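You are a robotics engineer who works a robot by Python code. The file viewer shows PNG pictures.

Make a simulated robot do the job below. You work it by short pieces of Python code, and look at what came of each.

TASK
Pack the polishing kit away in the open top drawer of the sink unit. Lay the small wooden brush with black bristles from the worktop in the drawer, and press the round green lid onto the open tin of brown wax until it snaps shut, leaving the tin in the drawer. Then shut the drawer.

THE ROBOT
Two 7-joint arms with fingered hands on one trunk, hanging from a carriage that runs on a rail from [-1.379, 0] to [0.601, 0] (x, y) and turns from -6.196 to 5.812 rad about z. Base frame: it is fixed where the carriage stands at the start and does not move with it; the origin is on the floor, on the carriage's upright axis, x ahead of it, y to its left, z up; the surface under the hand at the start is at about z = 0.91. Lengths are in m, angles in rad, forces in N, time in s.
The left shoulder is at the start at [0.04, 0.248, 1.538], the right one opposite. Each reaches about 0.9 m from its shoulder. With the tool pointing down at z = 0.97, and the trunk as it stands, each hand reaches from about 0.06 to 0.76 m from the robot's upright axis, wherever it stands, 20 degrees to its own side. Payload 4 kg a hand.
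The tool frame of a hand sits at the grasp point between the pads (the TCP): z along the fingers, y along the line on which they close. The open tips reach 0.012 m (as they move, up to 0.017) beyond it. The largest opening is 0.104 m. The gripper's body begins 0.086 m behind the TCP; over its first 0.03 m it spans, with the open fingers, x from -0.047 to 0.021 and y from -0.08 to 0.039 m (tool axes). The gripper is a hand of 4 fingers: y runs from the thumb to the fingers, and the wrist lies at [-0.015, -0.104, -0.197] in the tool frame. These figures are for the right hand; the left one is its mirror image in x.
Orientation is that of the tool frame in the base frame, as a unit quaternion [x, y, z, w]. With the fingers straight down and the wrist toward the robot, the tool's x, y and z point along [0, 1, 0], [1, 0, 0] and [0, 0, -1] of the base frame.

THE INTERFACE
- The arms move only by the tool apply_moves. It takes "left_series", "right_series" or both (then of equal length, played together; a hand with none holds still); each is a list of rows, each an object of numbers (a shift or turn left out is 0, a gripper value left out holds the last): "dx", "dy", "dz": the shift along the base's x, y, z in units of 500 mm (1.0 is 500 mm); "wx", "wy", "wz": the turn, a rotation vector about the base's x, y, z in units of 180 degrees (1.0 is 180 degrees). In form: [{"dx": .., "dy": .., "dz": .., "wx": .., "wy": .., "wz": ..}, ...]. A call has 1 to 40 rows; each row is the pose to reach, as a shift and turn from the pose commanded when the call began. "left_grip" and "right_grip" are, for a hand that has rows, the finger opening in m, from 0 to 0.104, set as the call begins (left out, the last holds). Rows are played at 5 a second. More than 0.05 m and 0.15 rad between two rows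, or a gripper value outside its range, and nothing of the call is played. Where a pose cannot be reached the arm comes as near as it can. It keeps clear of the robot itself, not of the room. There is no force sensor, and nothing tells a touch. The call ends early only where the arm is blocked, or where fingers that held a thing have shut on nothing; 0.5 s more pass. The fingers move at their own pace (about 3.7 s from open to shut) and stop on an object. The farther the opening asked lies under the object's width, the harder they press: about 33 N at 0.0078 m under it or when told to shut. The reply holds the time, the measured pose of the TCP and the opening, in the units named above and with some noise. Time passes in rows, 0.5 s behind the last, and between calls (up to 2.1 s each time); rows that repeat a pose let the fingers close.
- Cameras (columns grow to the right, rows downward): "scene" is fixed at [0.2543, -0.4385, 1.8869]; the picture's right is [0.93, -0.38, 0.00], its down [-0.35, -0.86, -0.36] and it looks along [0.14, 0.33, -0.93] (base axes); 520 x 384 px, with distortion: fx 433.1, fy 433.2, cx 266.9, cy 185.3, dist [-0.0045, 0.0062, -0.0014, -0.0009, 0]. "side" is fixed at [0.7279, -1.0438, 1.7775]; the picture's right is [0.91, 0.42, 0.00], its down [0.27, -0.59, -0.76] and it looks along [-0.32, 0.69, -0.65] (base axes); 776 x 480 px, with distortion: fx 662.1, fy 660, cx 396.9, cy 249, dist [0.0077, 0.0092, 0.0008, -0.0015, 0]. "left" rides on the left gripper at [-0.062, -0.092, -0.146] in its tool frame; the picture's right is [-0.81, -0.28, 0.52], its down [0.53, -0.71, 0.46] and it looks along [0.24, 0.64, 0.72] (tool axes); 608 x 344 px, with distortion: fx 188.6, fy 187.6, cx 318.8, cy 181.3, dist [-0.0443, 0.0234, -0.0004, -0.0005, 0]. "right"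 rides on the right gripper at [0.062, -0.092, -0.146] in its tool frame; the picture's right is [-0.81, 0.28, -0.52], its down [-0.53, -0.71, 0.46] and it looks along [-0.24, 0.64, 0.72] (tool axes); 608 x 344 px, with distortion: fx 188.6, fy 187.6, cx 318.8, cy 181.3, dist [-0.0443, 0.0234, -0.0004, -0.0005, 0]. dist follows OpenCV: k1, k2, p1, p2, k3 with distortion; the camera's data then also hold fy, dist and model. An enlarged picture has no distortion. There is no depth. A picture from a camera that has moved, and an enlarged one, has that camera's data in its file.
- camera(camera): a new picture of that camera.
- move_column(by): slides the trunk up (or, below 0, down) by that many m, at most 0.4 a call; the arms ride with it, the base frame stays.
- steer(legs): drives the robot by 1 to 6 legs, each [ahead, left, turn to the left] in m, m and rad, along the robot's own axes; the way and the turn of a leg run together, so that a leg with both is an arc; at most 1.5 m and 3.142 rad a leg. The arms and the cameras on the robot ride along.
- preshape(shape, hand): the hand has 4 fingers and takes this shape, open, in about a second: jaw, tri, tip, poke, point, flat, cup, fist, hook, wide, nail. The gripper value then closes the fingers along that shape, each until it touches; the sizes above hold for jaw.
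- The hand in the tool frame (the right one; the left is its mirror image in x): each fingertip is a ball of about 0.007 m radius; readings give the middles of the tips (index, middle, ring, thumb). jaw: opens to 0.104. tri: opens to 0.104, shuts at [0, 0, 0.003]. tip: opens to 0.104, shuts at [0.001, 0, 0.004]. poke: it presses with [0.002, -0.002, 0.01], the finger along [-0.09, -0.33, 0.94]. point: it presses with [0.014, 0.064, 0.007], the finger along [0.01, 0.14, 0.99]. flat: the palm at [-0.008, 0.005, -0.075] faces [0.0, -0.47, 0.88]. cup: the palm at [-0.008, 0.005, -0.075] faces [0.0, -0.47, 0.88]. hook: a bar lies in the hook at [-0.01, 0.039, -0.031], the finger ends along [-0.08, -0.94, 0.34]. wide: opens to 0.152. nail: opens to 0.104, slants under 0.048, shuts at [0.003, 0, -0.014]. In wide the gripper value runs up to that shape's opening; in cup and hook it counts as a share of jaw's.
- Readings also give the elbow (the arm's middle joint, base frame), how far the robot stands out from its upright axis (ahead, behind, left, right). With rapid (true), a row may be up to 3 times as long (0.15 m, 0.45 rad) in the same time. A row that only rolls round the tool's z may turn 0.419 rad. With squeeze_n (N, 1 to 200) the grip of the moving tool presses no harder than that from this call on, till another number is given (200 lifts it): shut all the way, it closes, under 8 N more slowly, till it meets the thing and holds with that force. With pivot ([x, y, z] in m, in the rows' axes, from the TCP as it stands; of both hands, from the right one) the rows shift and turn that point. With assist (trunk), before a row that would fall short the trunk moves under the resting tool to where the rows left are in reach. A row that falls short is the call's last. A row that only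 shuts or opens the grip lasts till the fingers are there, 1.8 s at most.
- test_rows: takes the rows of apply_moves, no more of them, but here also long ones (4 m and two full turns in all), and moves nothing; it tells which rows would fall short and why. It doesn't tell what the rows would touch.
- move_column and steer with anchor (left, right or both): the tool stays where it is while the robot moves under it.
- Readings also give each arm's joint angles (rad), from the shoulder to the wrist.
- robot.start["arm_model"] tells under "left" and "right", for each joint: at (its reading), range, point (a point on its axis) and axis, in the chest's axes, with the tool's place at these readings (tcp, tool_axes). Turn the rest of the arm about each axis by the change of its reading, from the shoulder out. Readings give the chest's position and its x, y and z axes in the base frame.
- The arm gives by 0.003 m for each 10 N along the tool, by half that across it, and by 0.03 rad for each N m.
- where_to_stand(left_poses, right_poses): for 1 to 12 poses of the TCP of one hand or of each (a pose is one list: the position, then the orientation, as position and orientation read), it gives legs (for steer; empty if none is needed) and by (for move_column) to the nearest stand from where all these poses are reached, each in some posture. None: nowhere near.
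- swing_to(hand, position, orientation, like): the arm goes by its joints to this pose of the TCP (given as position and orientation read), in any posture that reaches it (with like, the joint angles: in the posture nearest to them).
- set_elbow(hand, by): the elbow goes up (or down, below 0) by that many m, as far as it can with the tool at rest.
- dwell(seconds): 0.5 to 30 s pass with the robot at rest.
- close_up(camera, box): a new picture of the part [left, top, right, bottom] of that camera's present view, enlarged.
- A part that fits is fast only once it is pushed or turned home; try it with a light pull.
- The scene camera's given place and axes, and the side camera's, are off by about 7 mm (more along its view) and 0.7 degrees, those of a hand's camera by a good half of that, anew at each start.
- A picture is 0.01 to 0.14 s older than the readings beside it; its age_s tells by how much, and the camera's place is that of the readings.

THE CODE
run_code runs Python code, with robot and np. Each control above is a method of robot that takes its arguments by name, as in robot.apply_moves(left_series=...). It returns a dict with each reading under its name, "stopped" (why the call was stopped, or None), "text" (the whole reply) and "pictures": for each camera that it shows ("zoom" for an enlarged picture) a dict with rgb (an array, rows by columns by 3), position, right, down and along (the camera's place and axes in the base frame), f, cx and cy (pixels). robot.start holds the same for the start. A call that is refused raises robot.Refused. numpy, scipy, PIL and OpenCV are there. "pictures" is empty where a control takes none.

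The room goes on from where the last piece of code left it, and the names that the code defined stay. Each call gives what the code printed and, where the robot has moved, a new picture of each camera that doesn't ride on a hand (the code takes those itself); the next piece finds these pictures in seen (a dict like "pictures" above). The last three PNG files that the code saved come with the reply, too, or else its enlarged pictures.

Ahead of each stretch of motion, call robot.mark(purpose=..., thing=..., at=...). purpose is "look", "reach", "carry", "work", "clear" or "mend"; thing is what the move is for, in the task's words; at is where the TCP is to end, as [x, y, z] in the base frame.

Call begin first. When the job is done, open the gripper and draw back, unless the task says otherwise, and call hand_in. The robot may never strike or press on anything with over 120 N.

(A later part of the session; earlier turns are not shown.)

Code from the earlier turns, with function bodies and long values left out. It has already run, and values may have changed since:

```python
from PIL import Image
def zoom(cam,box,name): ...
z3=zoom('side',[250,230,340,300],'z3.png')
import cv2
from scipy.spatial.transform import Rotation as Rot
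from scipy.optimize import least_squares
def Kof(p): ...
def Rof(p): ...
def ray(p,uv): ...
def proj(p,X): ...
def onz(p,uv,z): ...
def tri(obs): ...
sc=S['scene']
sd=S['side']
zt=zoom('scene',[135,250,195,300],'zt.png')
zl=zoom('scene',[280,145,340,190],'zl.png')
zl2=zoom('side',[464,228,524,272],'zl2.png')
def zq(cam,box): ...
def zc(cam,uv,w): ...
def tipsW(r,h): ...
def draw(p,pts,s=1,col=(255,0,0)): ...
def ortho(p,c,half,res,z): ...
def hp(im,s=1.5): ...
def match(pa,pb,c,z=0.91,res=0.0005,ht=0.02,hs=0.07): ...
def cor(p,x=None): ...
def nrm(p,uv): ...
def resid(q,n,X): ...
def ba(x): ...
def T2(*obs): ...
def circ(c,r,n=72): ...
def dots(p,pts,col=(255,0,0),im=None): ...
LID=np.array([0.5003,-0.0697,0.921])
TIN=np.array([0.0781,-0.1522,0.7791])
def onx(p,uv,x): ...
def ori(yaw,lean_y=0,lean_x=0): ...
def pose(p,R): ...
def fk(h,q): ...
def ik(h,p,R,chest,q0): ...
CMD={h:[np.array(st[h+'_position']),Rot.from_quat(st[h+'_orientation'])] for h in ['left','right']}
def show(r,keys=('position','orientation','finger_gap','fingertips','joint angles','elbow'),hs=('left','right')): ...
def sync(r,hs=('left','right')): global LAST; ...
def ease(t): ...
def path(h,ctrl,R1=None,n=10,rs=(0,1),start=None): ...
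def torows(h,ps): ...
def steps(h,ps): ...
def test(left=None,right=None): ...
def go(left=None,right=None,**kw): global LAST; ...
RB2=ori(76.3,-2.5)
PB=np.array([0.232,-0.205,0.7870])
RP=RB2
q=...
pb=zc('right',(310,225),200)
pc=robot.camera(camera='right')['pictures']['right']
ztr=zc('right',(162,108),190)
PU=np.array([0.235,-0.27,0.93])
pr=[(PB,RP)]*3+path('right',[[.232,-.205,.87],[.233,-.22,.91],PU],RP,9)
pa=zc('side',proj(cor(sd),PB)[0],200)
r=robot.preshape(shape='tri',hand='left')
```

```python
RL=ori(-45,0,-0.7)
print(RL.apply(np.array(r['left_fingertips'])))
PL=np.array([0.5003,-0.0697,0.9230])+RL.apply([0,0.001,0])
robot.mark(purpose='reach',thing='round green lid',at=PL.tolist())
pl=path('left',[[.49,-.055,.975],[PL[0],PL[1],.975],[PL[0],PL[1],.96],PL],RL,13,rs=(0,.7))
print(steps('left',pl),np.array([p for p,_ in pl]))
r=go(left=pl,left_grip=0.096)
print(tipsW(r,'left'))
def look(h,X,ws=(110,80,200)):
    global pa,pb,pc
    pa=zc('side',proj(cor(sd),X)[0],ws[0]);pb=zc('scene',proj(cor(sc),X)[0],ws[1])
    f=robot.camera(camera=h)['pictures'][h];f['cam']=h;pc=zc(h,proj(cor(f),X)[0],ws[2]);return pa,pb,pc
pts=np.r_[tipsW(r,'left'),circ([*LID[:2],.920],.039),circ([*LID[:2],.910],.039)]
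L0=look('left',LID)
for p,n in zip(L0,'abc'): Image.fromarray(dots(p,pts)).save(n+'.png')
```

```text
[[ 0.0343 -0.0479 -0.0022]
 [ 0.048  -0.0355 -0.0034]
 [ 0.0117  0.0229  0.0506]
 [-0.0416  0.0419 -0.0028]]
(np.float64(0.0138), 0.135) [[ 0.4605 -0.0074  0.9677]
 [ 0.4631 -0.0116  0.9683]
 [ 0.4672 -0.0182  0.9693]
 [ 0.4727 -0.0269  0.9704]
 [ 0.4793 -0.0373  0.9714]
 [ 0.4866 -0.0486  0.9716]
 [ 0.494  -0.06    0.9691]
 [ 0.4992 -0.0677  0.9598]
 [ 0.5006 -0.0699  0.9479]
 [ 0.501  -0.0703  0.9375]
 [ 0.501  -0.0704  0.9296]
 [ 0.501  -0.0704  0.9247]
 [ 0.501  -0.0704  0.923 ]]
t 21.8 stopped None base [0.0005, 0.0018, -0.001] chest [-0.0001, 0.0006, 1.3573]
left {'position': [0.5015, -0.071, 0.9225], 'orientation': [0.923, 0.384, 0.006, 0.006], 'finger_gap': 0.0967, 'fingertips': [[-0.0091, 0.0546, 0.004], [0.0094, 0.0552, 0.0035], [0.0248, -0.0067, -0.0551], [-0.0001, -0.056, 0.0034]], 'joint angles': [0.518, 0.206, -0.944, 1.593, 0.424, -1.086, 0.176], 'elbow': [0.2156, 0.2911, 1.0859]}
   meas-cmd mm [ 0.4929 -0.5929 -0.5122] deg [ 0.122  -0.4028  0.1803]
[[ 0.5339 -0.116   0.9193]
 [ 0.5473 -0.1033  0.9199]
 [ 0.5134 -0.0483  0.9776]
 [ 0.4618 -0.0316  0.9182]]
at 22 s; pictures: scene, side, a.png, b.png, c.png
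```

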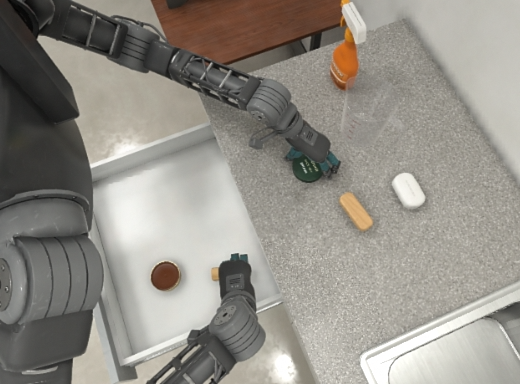

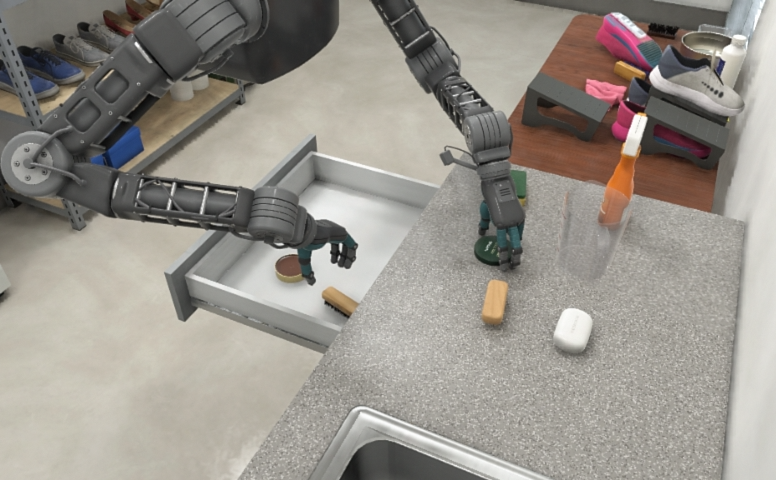

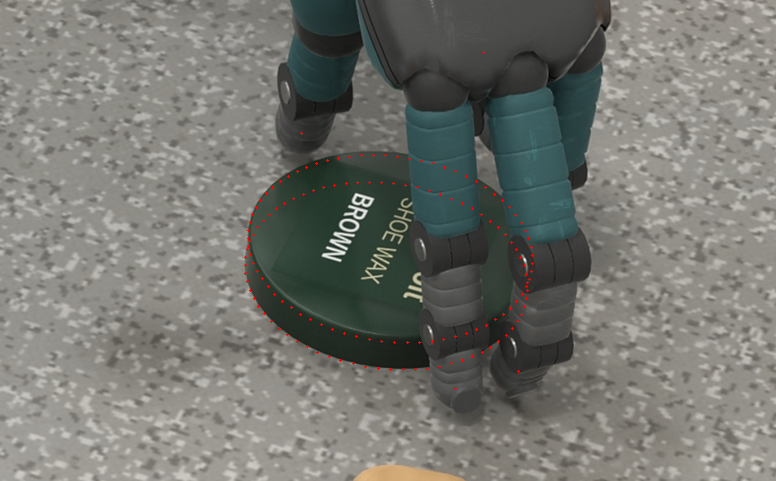

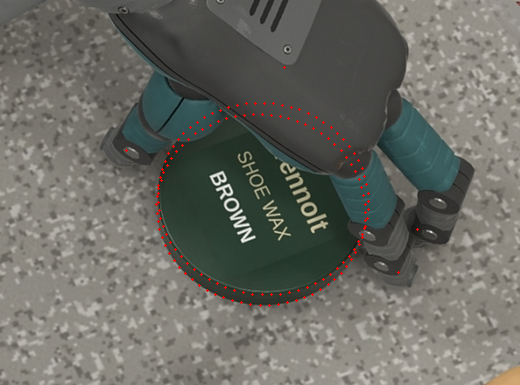

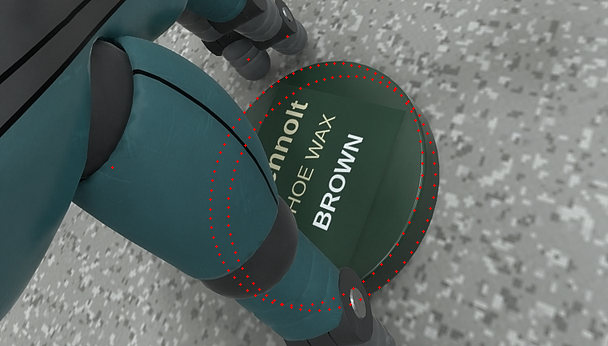

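```python
RL=ori(-45,0,0.0);PL=np.array([0.5008,-0.0702,0.9208])
robot.mark(purpose='reach',thing='round green lid',at=PL.tolist())
r=go(left=[(PL,RL)]*5,left_grip=0.060,squeeze_n=14)
print(tipsW(r,'left'))
pts=np.r_[tipsW(r,'left'),circ([*LID[:2],.921],.039),circ([*LID[:2],.910],.039)]
L1=look('left',LID);rL1=r
for p,n in zip(L1,'abc'): Image.fromarray(dots(p,pts)).save(n+'.png')
```

```text
t 23.3 stopped None base [0.0005, 0.0018, -0.001] chest [0.0, 0.0005, 1.3573]
left {'position': [0.5013, -0.0705, 0.9206], 'orientation': [0.924, 0.383, -0.001, 0.0], 'finger_gap': 0.0754, 'fingertips': [[-0.0087, 0.0443, 0.0033], [0.0086, 0.0439, 0.003], [0.0249, -0.0071, -0.0627], [0.0002, -0.0437, 0.0026]], 'joint angles': [0.524, 0.201, -0.944, 1.581, 0.435, -1.096, 0.173], 'elbow': [0.2164, 0.2856, 1.086]}
   meas-cmd mm [ 0.5 -0.3 -0.2] deg [-0.0438  0.1058  0.0282]
[[ 0.5265 -0.108   0.9173]
 [ 0.5384 -0.0954  0.9176]
 [ 0.514  -0.0478  0.9833]
 [ 0.4705 -0.0395  0.918 ]]
at 23 s; pictures: scene, side, a.png, b.png, c.png
```

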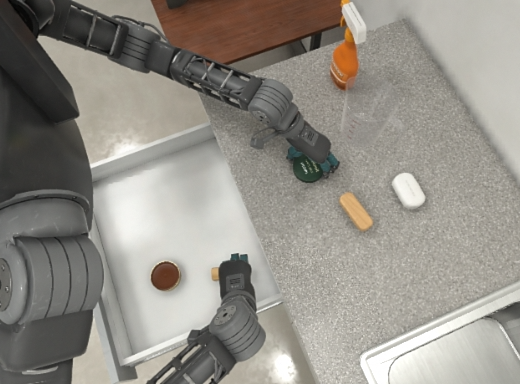

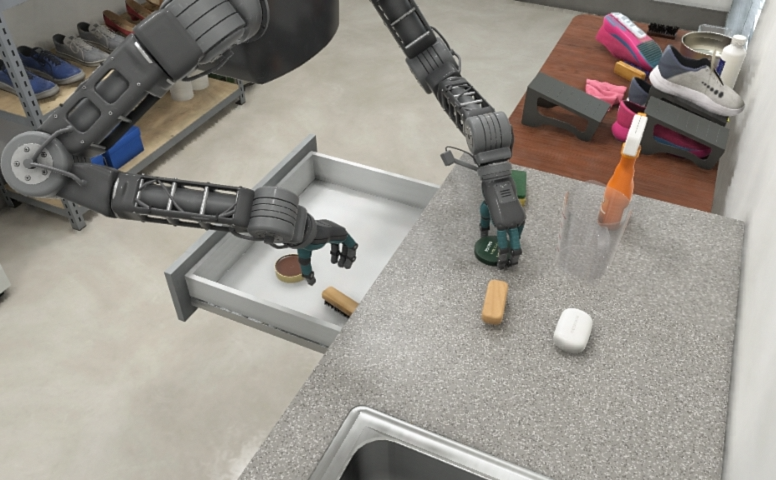

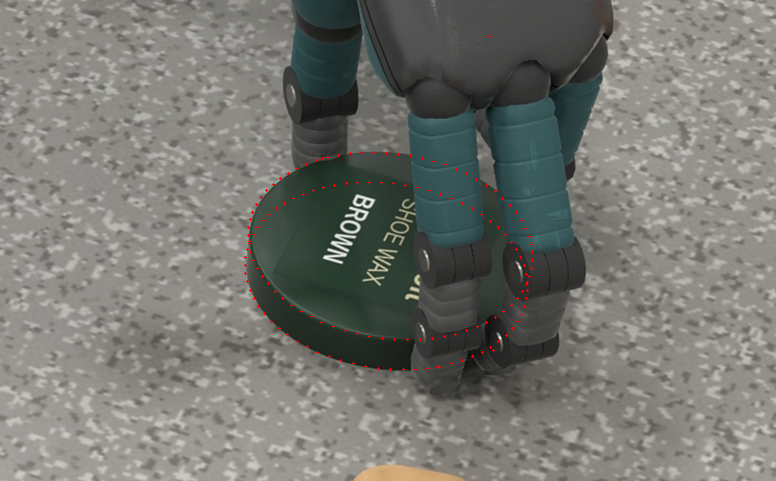

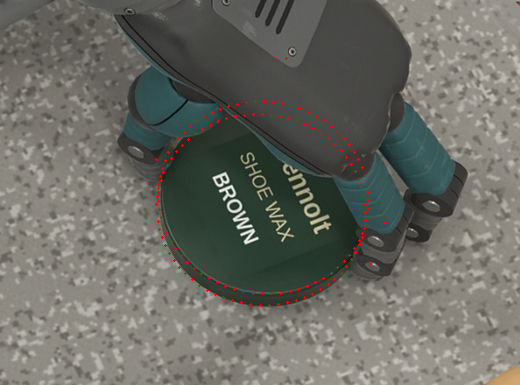

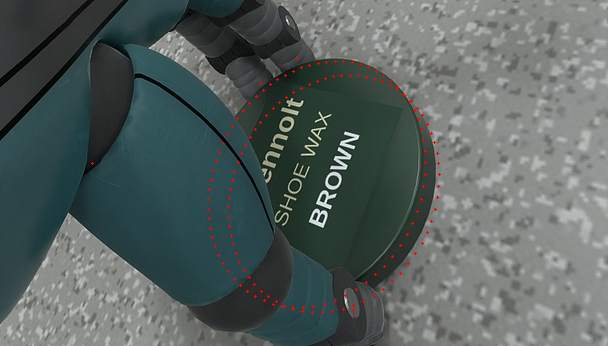

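```python
robot.mark(purpose='carry',thing='round green lid',at=[0.078,-0.152,0.781])
pl=path('left',[PL+[0,0,.035],PL+[-.01,-.01,.045],PL+[-.04,-.035,.045]],RL,7)
r=go(left=pl)
X=CMD['left'][0]
pts=np.r_[tipsW(r,'left'),circ(X,.039),circ(X-[0,0,.011],.039)]
L2=look('left',X);rL2=r
for p,n in zip(L2,'abc'): Image.fromarray(dots(p,pts)).save(n+'.png')
```

```text
t 25.3 stopped None base [0.0005, 0.0018, -0.001] chest [-0.0001, 0.0006, 1.3573]
left {'position': [0.4612, -0.106, 0.9647], 'orientation': [0.923, 0.385, -0.001, 0.0], 'finger_gap': 0.0753, 'fingertips': [[-0.0087, 0.0443, 0.0033], [0.0086, 0.0439, 0.003], [0.0249, -0.0052, -0.0653], [0.0002, -0.0437, 0.0026]], 'joint angles': [0.518, 0.15, -0.977, 1.719, 0.358, -1.248, 0.279], 'elbow': [0.2164, 0.2711, 1.0858]}
   meas-cmd mm [ 0.4 -0.8 -1.1] deg [-0.0438  0.1059  0.2838]
at 25 s; pictures: scene, side, a.png, b.png, c.png
```

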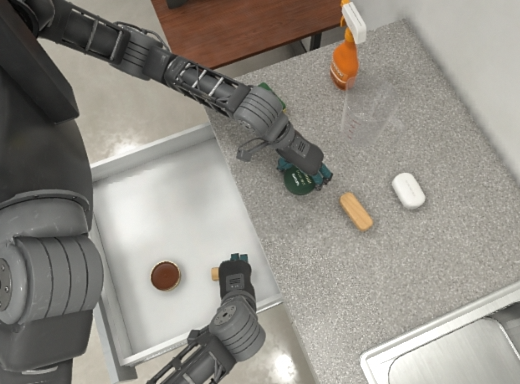

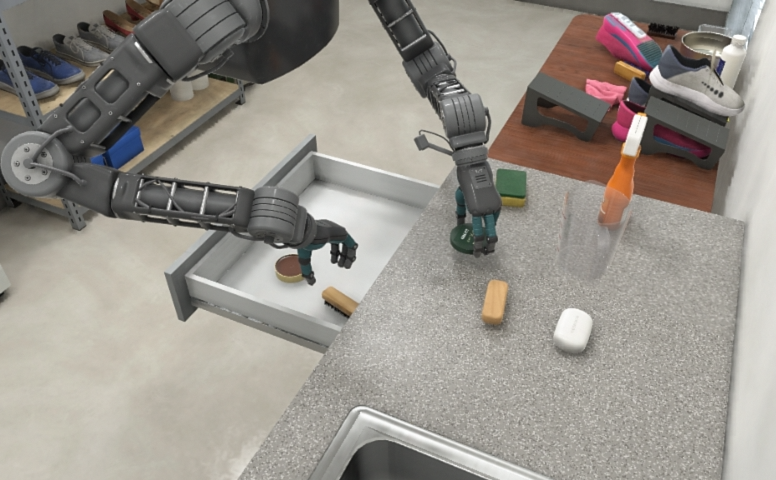

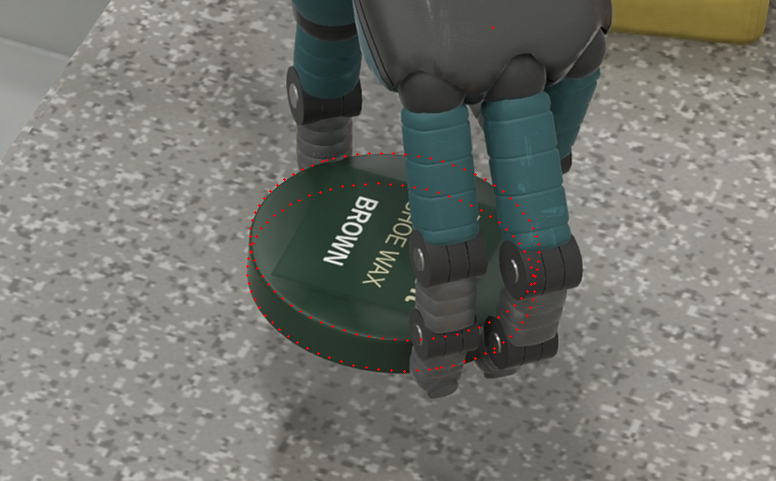

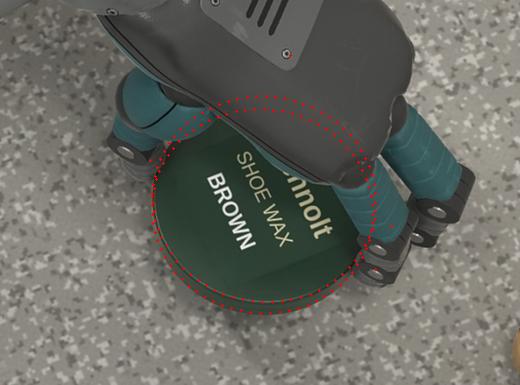

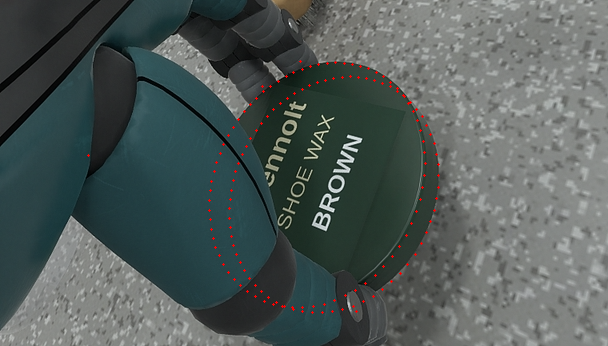

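```python
robot.mark(purpose='carry',thing='round green lid',at=[0.078,-0.152,0.781])
r=robot.steer(legs=[[-0.33,0,0]])
for h in CMD: CMD[h][0]=CMD[h][0]+[-0.33,0,0]
show(r);rS=r
T1=look('left',TIN,(110,70,110))
for p,n in zip(T1,'abc'): Image.fromarray(dots(p,circ(TIN,.037))).save(n+'.png')
```

```text
t 27.8 stopped None base [-0.3272, 0.002, -0.004] chest [-0.3276, 0.0003, 1.3581]
left {'position': [0.1333, -0.1057, 0.964], 'orientation': [0.923, 0.385, -0.001, 0.0], 'finger_gap': 0.0741, 'fingertips': [[-0.0087, 0.0443, 0.0033], [0.0092, 0.044, 0.0043], [0.0243, -0.0041, -0.0652], [0.0002, -0.0437, 0.0026]], 'joint angles': [0.518, 0.15, -0.977, 1.719, 0.358, -1.248, 0.279], 'elbow': [-0.1113, 0.2708, 1.0851]}
   meas-cmd mm [ 2.5 -0.5 -1.8] deg [-0.0438  0.1059  0.2838]
right {'position': [-0.0917, -0.2703, 0.9307], 'orientation': [0.119, 0.993, -0.002, 0.022], 'finger_gap': 0.0517, 'fingertips': [[0.0052, 0.0333, 0.0039], [-0.0105, 0.0327, 0.0038], [-0.0274, 0.0328, 0.0004], [0.0002, -0.0344, 0.0026]], 'joint angles': [-0.86, 0.752, 0.272, 2.358, 1.255, -1.117, -1.152], 'elbow': [-0.4441, -0.4767, 1.1859]}
   meas-cmd mm [ 3.3 -0.3  0.7] deg [ 0.0633 -0.046   0.0342]
at 28 s; pictures: scene, side, a.png, b.png, c.png
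```

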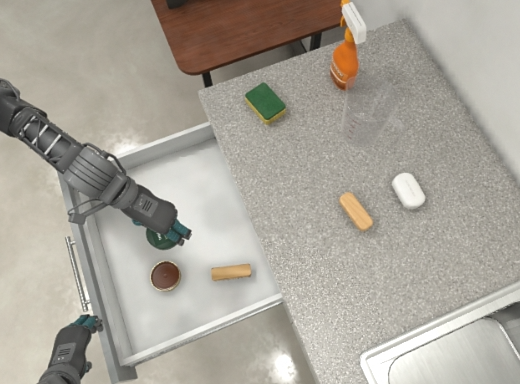

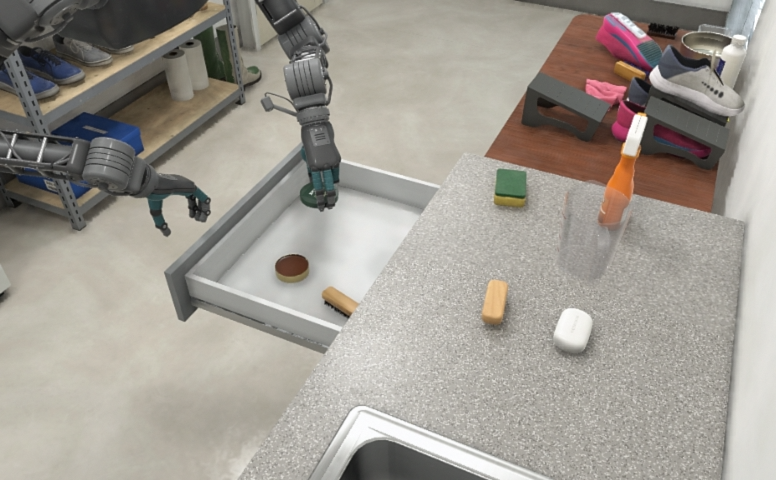

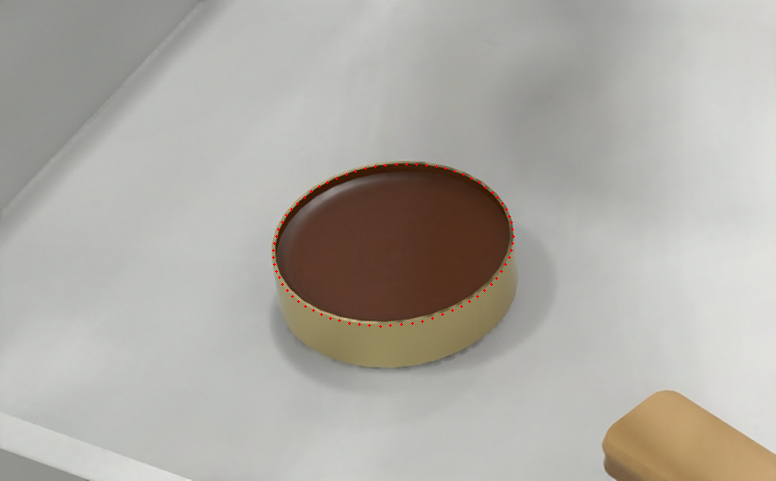

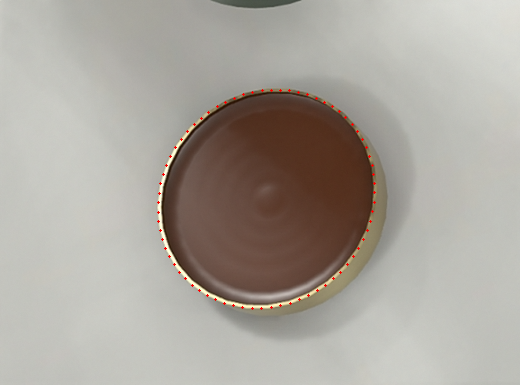

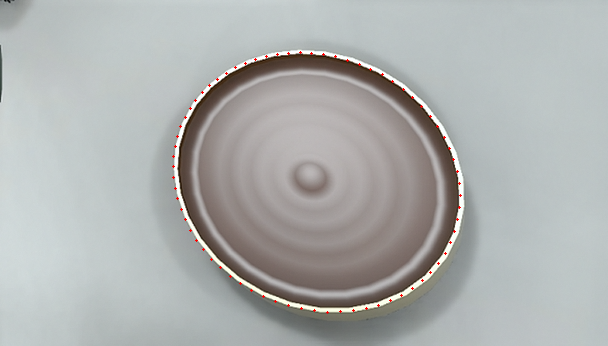

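```python
for h in CMD: CMD[h][0]=CMD[h][0]+[0.0025,0,0]
PH=np.array([0.0783,-0.1520,0.8000])
robot.mark(purpose='carry',thing='round green lid',at=[0.078,-0.152,0.781])
pl=path('left',[[.085,-.146,.92],[PH[0],PH[1],.87],PH],RL,11)
r=go(left=pl)
X=CMD['left'][0];rH=r
H1=look('left',X-[0,0,.015],(100,66,200))
for p,n in zip(H1,'abc'):
    im=dots(p,np.r_[circ(X,.039),circ(X-[0,0,.011],.039)]);im=dots(p,np.r_[circ(TIN,.037),circ(TIN-[0,0,.019],.037)],(0,0,255),im)
    Image.fromarray(np.hstack([p['rgb'],im])).save(n+'.png')
```

```text
t 30.4 stopped None base [-0.3276, 0.002, -0.004] chest [-0.328, 0.0003, 1.3581]
left {'position': [0.0772, -0.1516, 0.7985], 'orientation': [0.924, 0.383, -0.001, 0.001], 'finger_gap': 0.0763, 'fingertips': [[-0.0087, 0.0443, 0.0033], [0.0092, 0.044, 0.0043], [0.0243, -0.0041, -0.0652], [-0.0008, -0.0444, 0.0035]], 'joint angles': [0.351, 0.033, -1.121, 1.344, 0.113, -0.864, 0.368], 'elbow': [-0.1622, 0.2311, 1.0573]}
   meas-cmd mm [-1.1  0.4 -1.5] deg [-0.1497  0.062   0.0282]
at 30 s; pictures: scene, side, a.png, b.png, c.png
```

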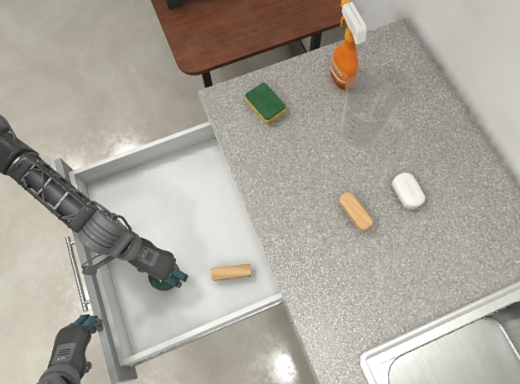

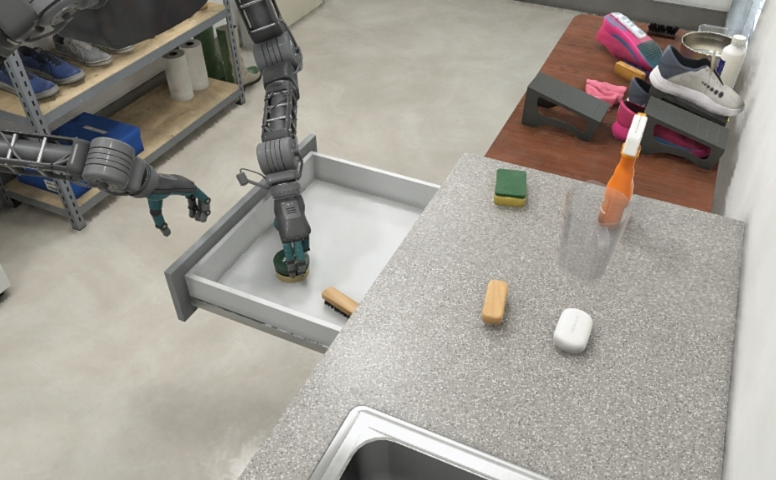

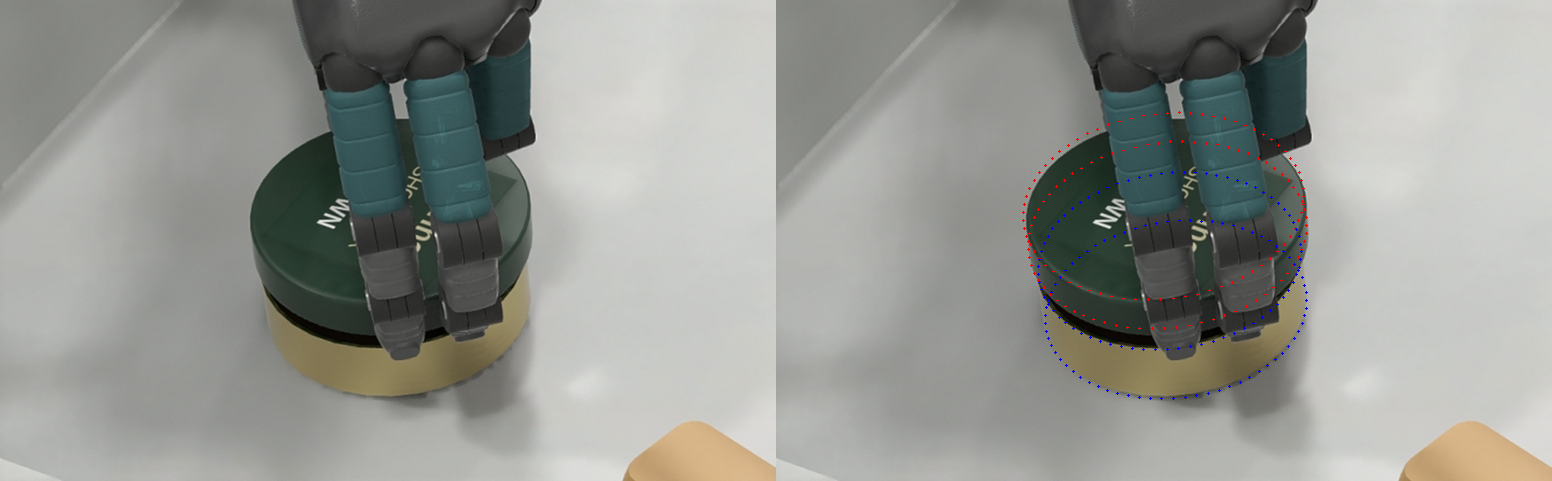

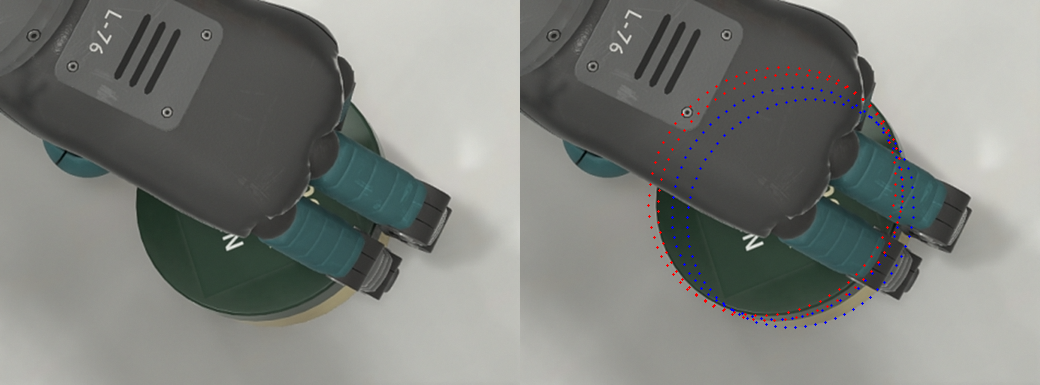

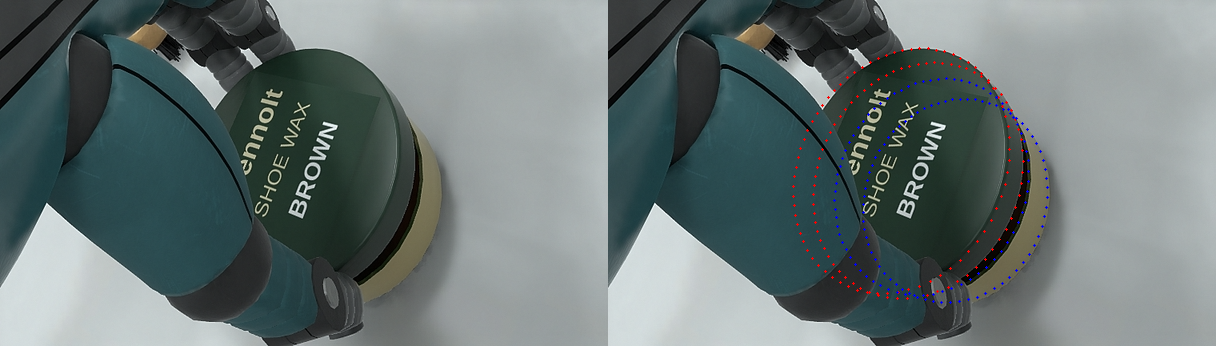

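```python
from scipy.spatial import ConvexHull
from scipy.ndimage import map_coordinates, gaussian_filter
def cyl(c,r,hh,tilt=(0,0),n=180):
    R=Rot.from_rotvec([*tilt,0]);return np.array(c)+R.apply(np.r_[circ([0,0,0],r,n),circ([0,0,-hh],r,n)])
def hull(q,P):
    u=proj(q,P);return u[ConvexHull(u).vertices]
def edges(p,P,ok,w=8):
    H=hull(cor(p),P);img=gaussian_filter(p['rgb'].astype(float),(.6,.6,0));out=[]
    Hc=np.r_[H,H[:1]];L=np.r_[0,np.cumsum(np.linalg.norm(np.diff(Hc,axis=0),axis=1))]
    f=lambda s:np.array([np.interp(s%L[-1],L,Hc[:,j]) for j in range(2)])
    for s in np.linspace(0,L[-1],160,endpoint=False):
        u=f(s);t=f(s+3)-f(s-3);n=np.array([t[1],-t[0]]);n/=np.linalg.norm(n)
        if n@(u-H.mean(0))<0:n=-n
        a=np.arange(-w-4,w+4.01,.25);U=u+a[:,None]*n
        C=np.stack([map_coordinates(img[...,k],[U[:,1],U[:,0]],order=1) for k in range(3)],1)
        g=np.linalg.norm(C[4:]-C[:-4],axis=1);best=None
        for i in range(14,len(g)-14):
            if g[i]>6 and g[i]>=g[i-3:i+4].max() and ok(C[i+2-9],C[i+2+12]) and (best is None or g[i]>g[best]): best=i
        if best is not None: out.append(U[best+2])
    return np.array(out)
isg=lambda c:(c[1]>c[0]*1.12 and c[1]>c[2]*1.06 and c[1]<130)
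def sdist(H,E):
    a=H;b=np.roll(H,-1,0);t=b-a;n=np.c_[t[:,1],-t[:,0]];n/=np.linalg.norm(n,axis=1)[:,None]
    n*=np.sign(np.sum(n*(a-H.mean(0)),1))[:,None];return (E@n.T-np.sum(n*a,1)).max(1)
f=robot.camera(camera='right')['pictures']['right'];f['cam']='right';pd=zc('right',proj(cor(f),TIN)[0],90)
pe=zc('left',proj(cor(dict(robot.camera(camera='left')['pictures']['left'],cam='left')),TIN+[0,0,.012])[0],160)
V=[H1[0],H1[1],pe,pd]
ims=[]
for p in V:
    E=edges(p,cyl(X-[0,0,.002],.039,.0103),lambda i,o:isg(i) and not isg(o) and o.mean()>i.mean()+25 and o[0]>o[2]*.9);p['El']=E
    im=np.ascontiguousarray(p['rgb']).copy()
    for u in E: cv2.circle(im,(int(round(u[0])),int(round(u[1]))),1,(255,0,0),-1)
    ims.append(im);print(len(E))
Image.fromarray(np.hstack([ims[0][50:435],ims[1]])).save('a.png');Image.fromarray(ims[2]).resize((1216,692),Image.LANCZOS).save('b.png');Image.fromarray(ims[3]).resize((1216,692),Image.LANCZOS).save('c.png')
```

```text
49
72
45
0
at 30 s; pictures: a.png, b.png, c.png
```

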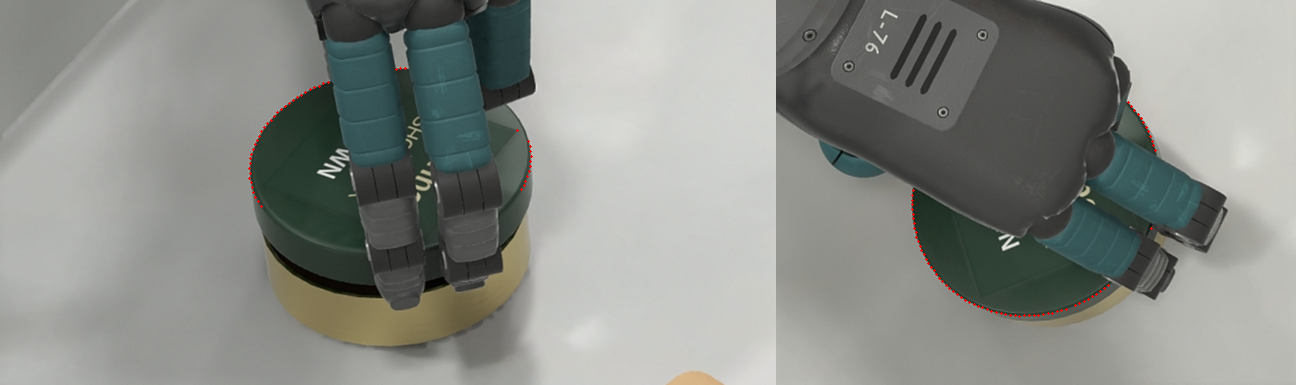

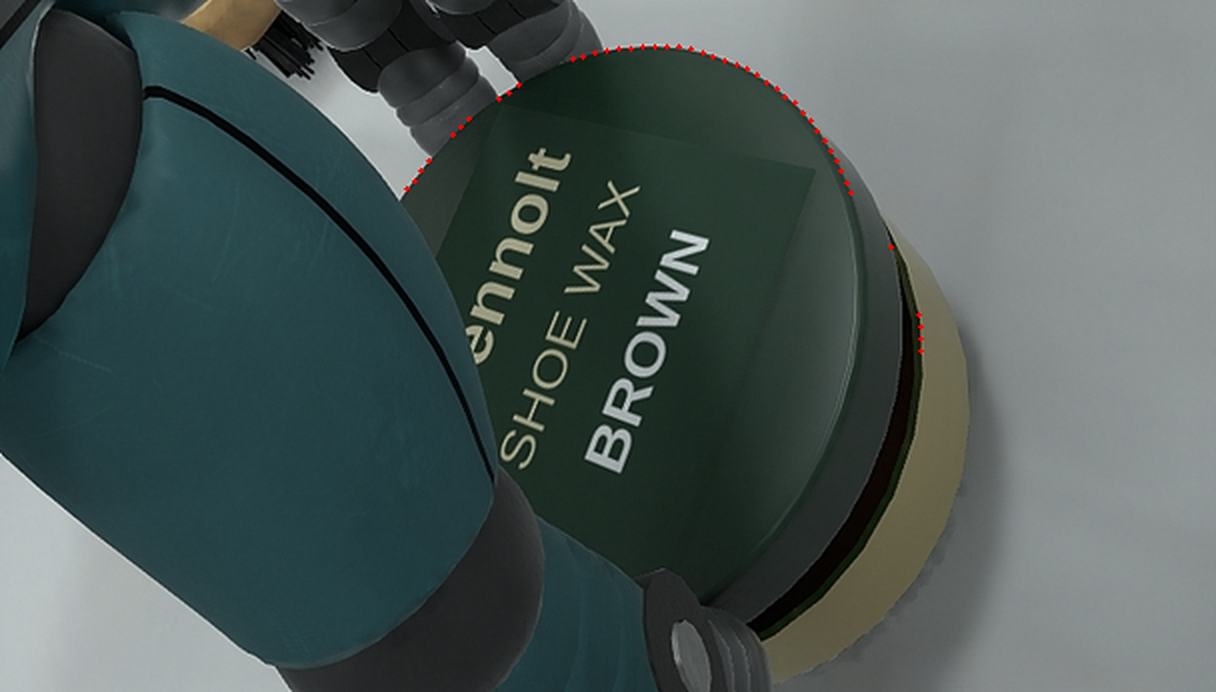

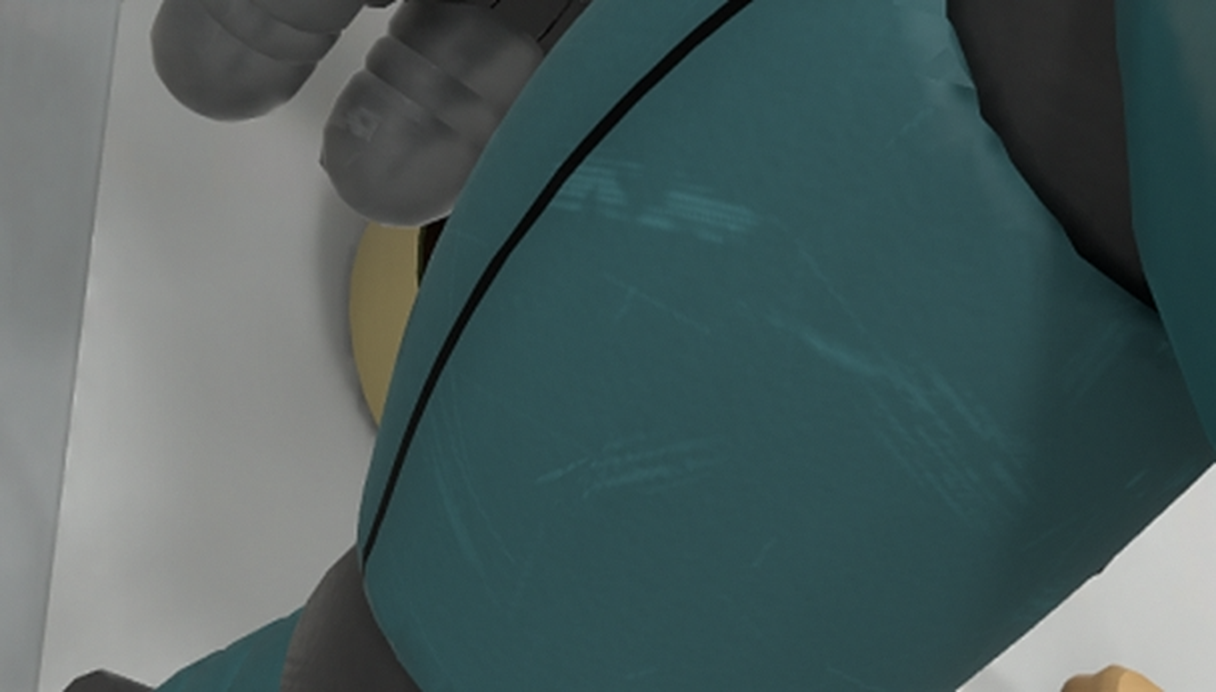

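```python
def lidP(c,r=.039,hh=.011,tilt=(0,0),e=.0008):
    R=Rot.from_rotvec([*tilt,0]);return np.array(c)+R.apply(np.r_[circ([0,0,0],r-e,180),circ([0,0,-e*.3],r-e*.3,180),circ([0,0,-e],r,180),circ([0,0,-hh],r,180)])
def fit(views,key,model,x0):
    f=lambda x:np.concatenate([sdist(hull(cor(p),model(x)),p[key]) for p in views])
    s=least_squares(f,x0,x_scale=.001,loss='cauchy',f_scale=.4,diff_step=None);return s.x,np.median(np.abs(s.fun)),len(s.fun)
np.set_printoptions(precision=5)
gray=lambda c:abs(c[0]-c[2])<14 and c.mean()>85
gold=lambda c:c[0]-c[2]>22
for p in [zt,z3,T1[0],T1[1],H1[0],H1[1],pe]:
    p['Et']=edges(p,cyl(TIN,.037,.019),lambda i,o:gold(i) and gray(o),w=4)
print('tin start',fit([zt,z3],'Et',lambda x:cyl(x[:3],x[3],x[4]),[*TIN,.037,.019]))
ftin=fit(T1[:2],'Et',lambda x:cyl(x[:3],x[3],x[4]),[*TIN,.037,.019]);print('tin now',ftin)
dark=lambda i,o:i[1]>=i[0] and i[1]>=i[2] and i.mean()<o.mean()-25 and gray(o)
for p in [zl,zl2]: p['El']=edges(p,lidP(LID),lambda i,o:i[1]>=i[0] and i[1]>=i[2] and i.mean()<o.mean()-20 and not isg(o),w=4)
flid=fit([zl,zl2],'El',lambda x:lidP(x[:3],x[3],x[4]),[*LID,.039,.011]);print('lid on top',flid)
RLID,HLID=flid[0][3:]
for p in H1[:2]: p['El']=edges(p,lidP(X-[0,0,.002]),dark,w=4)
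print('lid now',fit(H1[:2],'El',lambda x:lidP(x[:3],RLID,HLID),X-[0,0,.002]))
print('lid now free r',fit(H1[:2],'El',lambda x:lidP(x[:3],x[3],HLID),[*(X-[0,0,.002]),.039]))
for nm,LL,X0 in [('L1',L1,PL),('L2',L2,PL+[-.04,-.035,.045])]:
    for p in LL[:2]: p['El']=edges(p,lidP(X0),dark,w=5)
    print(nm,X0,fit(LL[:2],'El',lambda x:lidP(x[:3],RLID,HLID),X0))
```

```text
tin start (array([ 0.0786 , -0.15265,  0.78112,  0.03714,  0.01902]), np.float64(0.44894929031412545), 277)
tin now (array([ 0.0786 , -0.15259,  0.78058,  0.03723,  0.01836]), np.float64(0.48930073080413194), 287)
lid on top (array([ 0.5002 , -0.0697 ,  0.92194,  0.03894,  0.01162]), np.float64(0.2654735919557254), 308)
lid now (array([ 0.07915, -0.15251,  0.79953]), np.float64(0.5423191481210949), 96)
lid now free r (array([ 0.07914, -0.1525 ,  0.79952,  0.03894]), np.float64(0.5403945942930193), 96)
L1 [ 0.5008 -0.0702  0.9208] (array([ 0.50085, -0.07086,  0.92242]), np.float64(0.2371675584202535), 140)
L2 [ 0.4608 -0.1052  0.9658] (array([ 0.46066, -0.10559,  0.96583]), np.float64(0.2627009217935097), 121)
at 30 s; pictures: none, as the robot has not moved
```

```python
TIN=np.array([0.0786,-0.1526,0.7808])
XY=np.array([0.0778,-0.1521])
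robot.mark(purpose='carry',thing='round green lid',at=[*XY.tolist(),0.7815])
r=go(left=[(np.r_[XY,z],RL) for z in [.798,.795,.7925,.790,.787,.784,.7815]])
def lidfit(X0,save=True):
    global HH
    HH=look('left',np.array(X0)-[0,0,.008],(100,66,160))
    x=np.array(X0,float)
    for w in (14,4):
        for p in HH[:2]: p['El']=edges(p,lidP(x),dark,w=w)
        o=fit(HH[:2],'El',lambda x:lidP(x[:3],RLID,HLID),x);x=o[0]
    print('lid',o)
    for p,n in zip(HH,'abc'):
        im=dots(p,np.r_[circ(x,.039),circ(x-[0,0,HLID],.039)]);im=dots(p,circ(TIN-[0,0,.0187],.0372),(0,0,255),im)
        Image.fromarray(np.hstack([p['rgb'],im])).save(n+'.png')
    return x
x=lidfit([*TIN[:2],.784])
```

```text
t 32.0 stopped None base [-0.3276, 0.002, -0.004] chest [-0.3278, 0.0003, 1.3581]
left {'position': [0.0788, -0.1524, 0.7853], 'orientation': [0.924, 0.383, -0.002, 0.0], 'finger_gap': 0.0761, 'fingertips': [[-0.0087, 0.0443, 0.0033], [0.0092, 0.044, 0.0043], [0.0243, -0.0041, -0.0652], [0.0, -0.0448, 0.0026]], 'joint angles': [0.349, 0.016, -1.122, 1.286, 0.108, -0.822, 0.367], 'elbow': [-0.1647, 0.2261, 1.0586]}
   meas-cmd mm [ 1.  -0.3  3.8] deg [-0.08768  0.21169  0.02823]
lid (array([ 0.07955, -0.15352,  0.79089]), np.float64(0.6157688996654258), 136)
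at 32 s; pictures: scene, side, a.png, b.png, c.png
```

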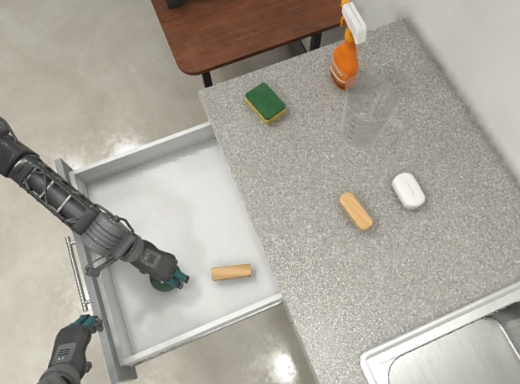

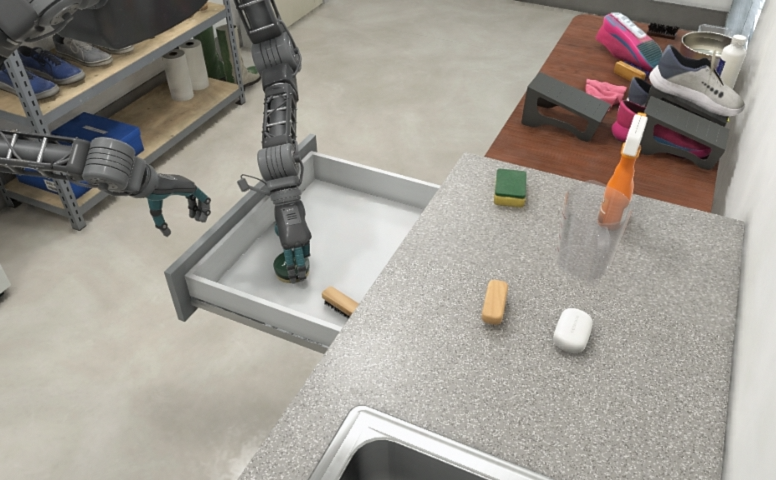

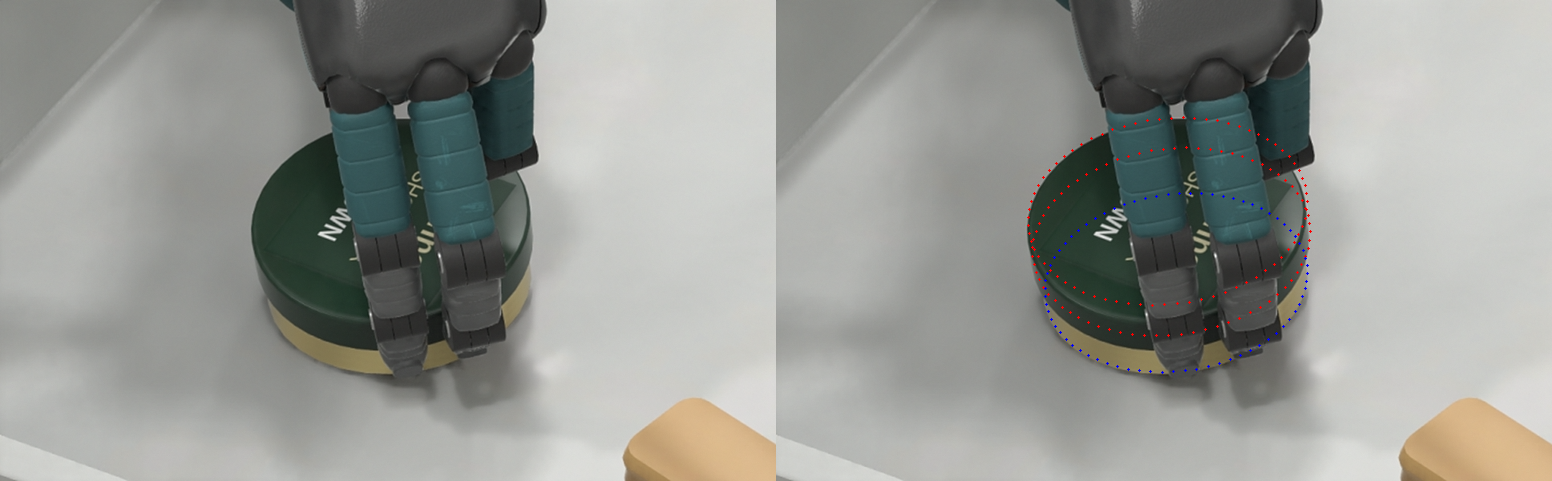

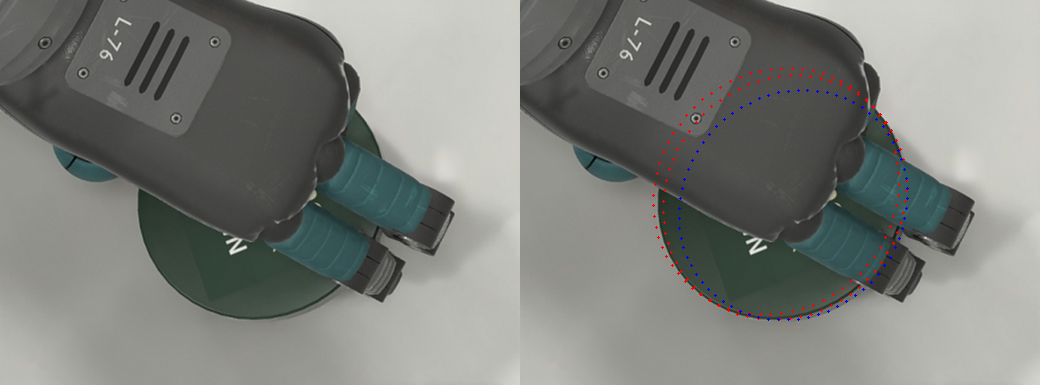

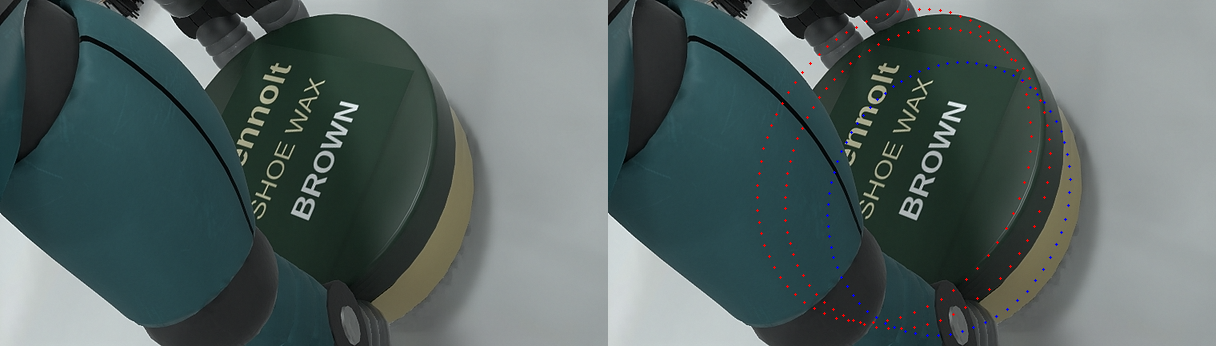

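```python
dark2=lambda i,o:i[1]>=i[0]-1 and i[1]>=i[2]-1 and i.mean()<o.mean()-25 and (gray(o) or gold(o))
def fit5(V,x0):
    x=np.array(x0,float)
    for w in (9,4,3):
        for p in V: p['El']=edges(p,lidP(x[:3],RLID,HLID,x[3:]),dark2,w=w)
        o=fit(V,'El',lambda x:lidP(x[:3],RLID,HLID,x[3:]),x);x=o[0]
    return o
o=fit5(HH[:2],[.079,-.153,.788,.055,.055]);print(o,np.degrees(o[0][3:]))
x=o[0]
for p in HH: p['Et']=edges(p,cyl(TIN,.0372,.0187),lambda i,o:gold(i) and abs(o[0]-o[2])<14,w=5)
print('tin',fit([HH[0]],'Et',lambda x:cyl([*x,TIN[2]],.0372,.0187),TIN[:2]),fit([HH[2]],'Et',lambda x:cyl([*x,TIN[2]],.0372,.0187),TIN[:2]))
print('tin before',fit([H1[0]],'Et',lambda x:cyl([*x,TIN[2]],.0372,.0187),TIN[:2]))
for p,n in zip(HH,'abc'):
    im=dots(p,cyl(x[:3],RLID,HLID,x[3:],60));im=dots(p,circ(TIN-[0,0,.0187],.0372),(0,0,255),im)
    Image.fromarray(im).resize((im.shape[1]*2,im.shape[0]*2),Image.LANCZOS).save(n+'.png')
```

```text
(array([ 0.07842, -0.153  ,  0.78657,  0.08466,  0.05694]), np.float64(0.2820598199151618), 153) [4.85045 3.26247]
Traceback (most recent call last):
  File "code27", line 12, in <module>
    print('tin',fit([HH[0]],'Et',lambda x:cyl([*x,TIN[2]],.0372,.0187),TIN[:2]),fit([HH[2]],'Et',lambda x:cyl([*x,TIN[2]],.0372,.0187),TIN[:2]))
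                                                                                ~~~^^^^^^^^^^^^^^^^^^^^^^^^^^^^^^^^^^^^^^^^^^^^^^^^^^^^^^^^^^^^
  File "code25", line 6, in fit
    s=least_squares(f,x0,x_scale=.001,loss='cauchy',f_scale=.4,diff_step=None);return s.x,np.median(np.abs(s.fun)),len(s.fun)
  File "code25", line 5, in <lambda>
    f=lambda x:np.concatenate([sdist(hull(cor(p),model(x)),p[key]) for p in views])
                               ~~~~~^^^^^^^^^^^^^^^^^^^^^^^^^^^^^^
  File "code24", line 25, in sdist
    n*=np.sign(np.sum(n*(a-H.mean(0)),1))[:,None];return (E@n.T-np.sum(n*a,1)).max(1)
                                                          ~^~~~
ValueError: matmul: Input operand 1 has a mismatch in its core dimension 0, with gufunc signature (n?,k),(k,m?)->(n?,m?) (size 2 is different from 0)
at 32 s; pictures: none, as the robot has not moved
```

```python
print('tin',fit([HH[0]],'Et',lambda x:cyl([*x,TIN[2]],.0372,.0187),TIN[:2]))
print('tin before',fit([H1[0]],'Et',lambda x:cyl([*x,TIN[2]],.0372,.0187),TIN[:2]))
for p,n in zip(HH,'abc'):
    im=dots(p,cyl(x[:3],RLID,HLID,x[3:],60));im=dots(p,np.r_[circ(TIN-[0,0,.0187],.0372),circ(TIN,.0372)],(0,0,255),im)
    Image.fromarray(im).resize((im.shape[1]*2,im.shape[0]*2),Image.LANCZOS).save(n+'.png')
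```

```text
tin (array([ 0.07875, -0.1532 ]), np.float64(0.15893633502241755), 49)
tin before (array([ 0.07846, -0.15291]), np.float64(0.26792656014305294), 69)
at 32 s; pictures: a.png, b.png, c.png
```

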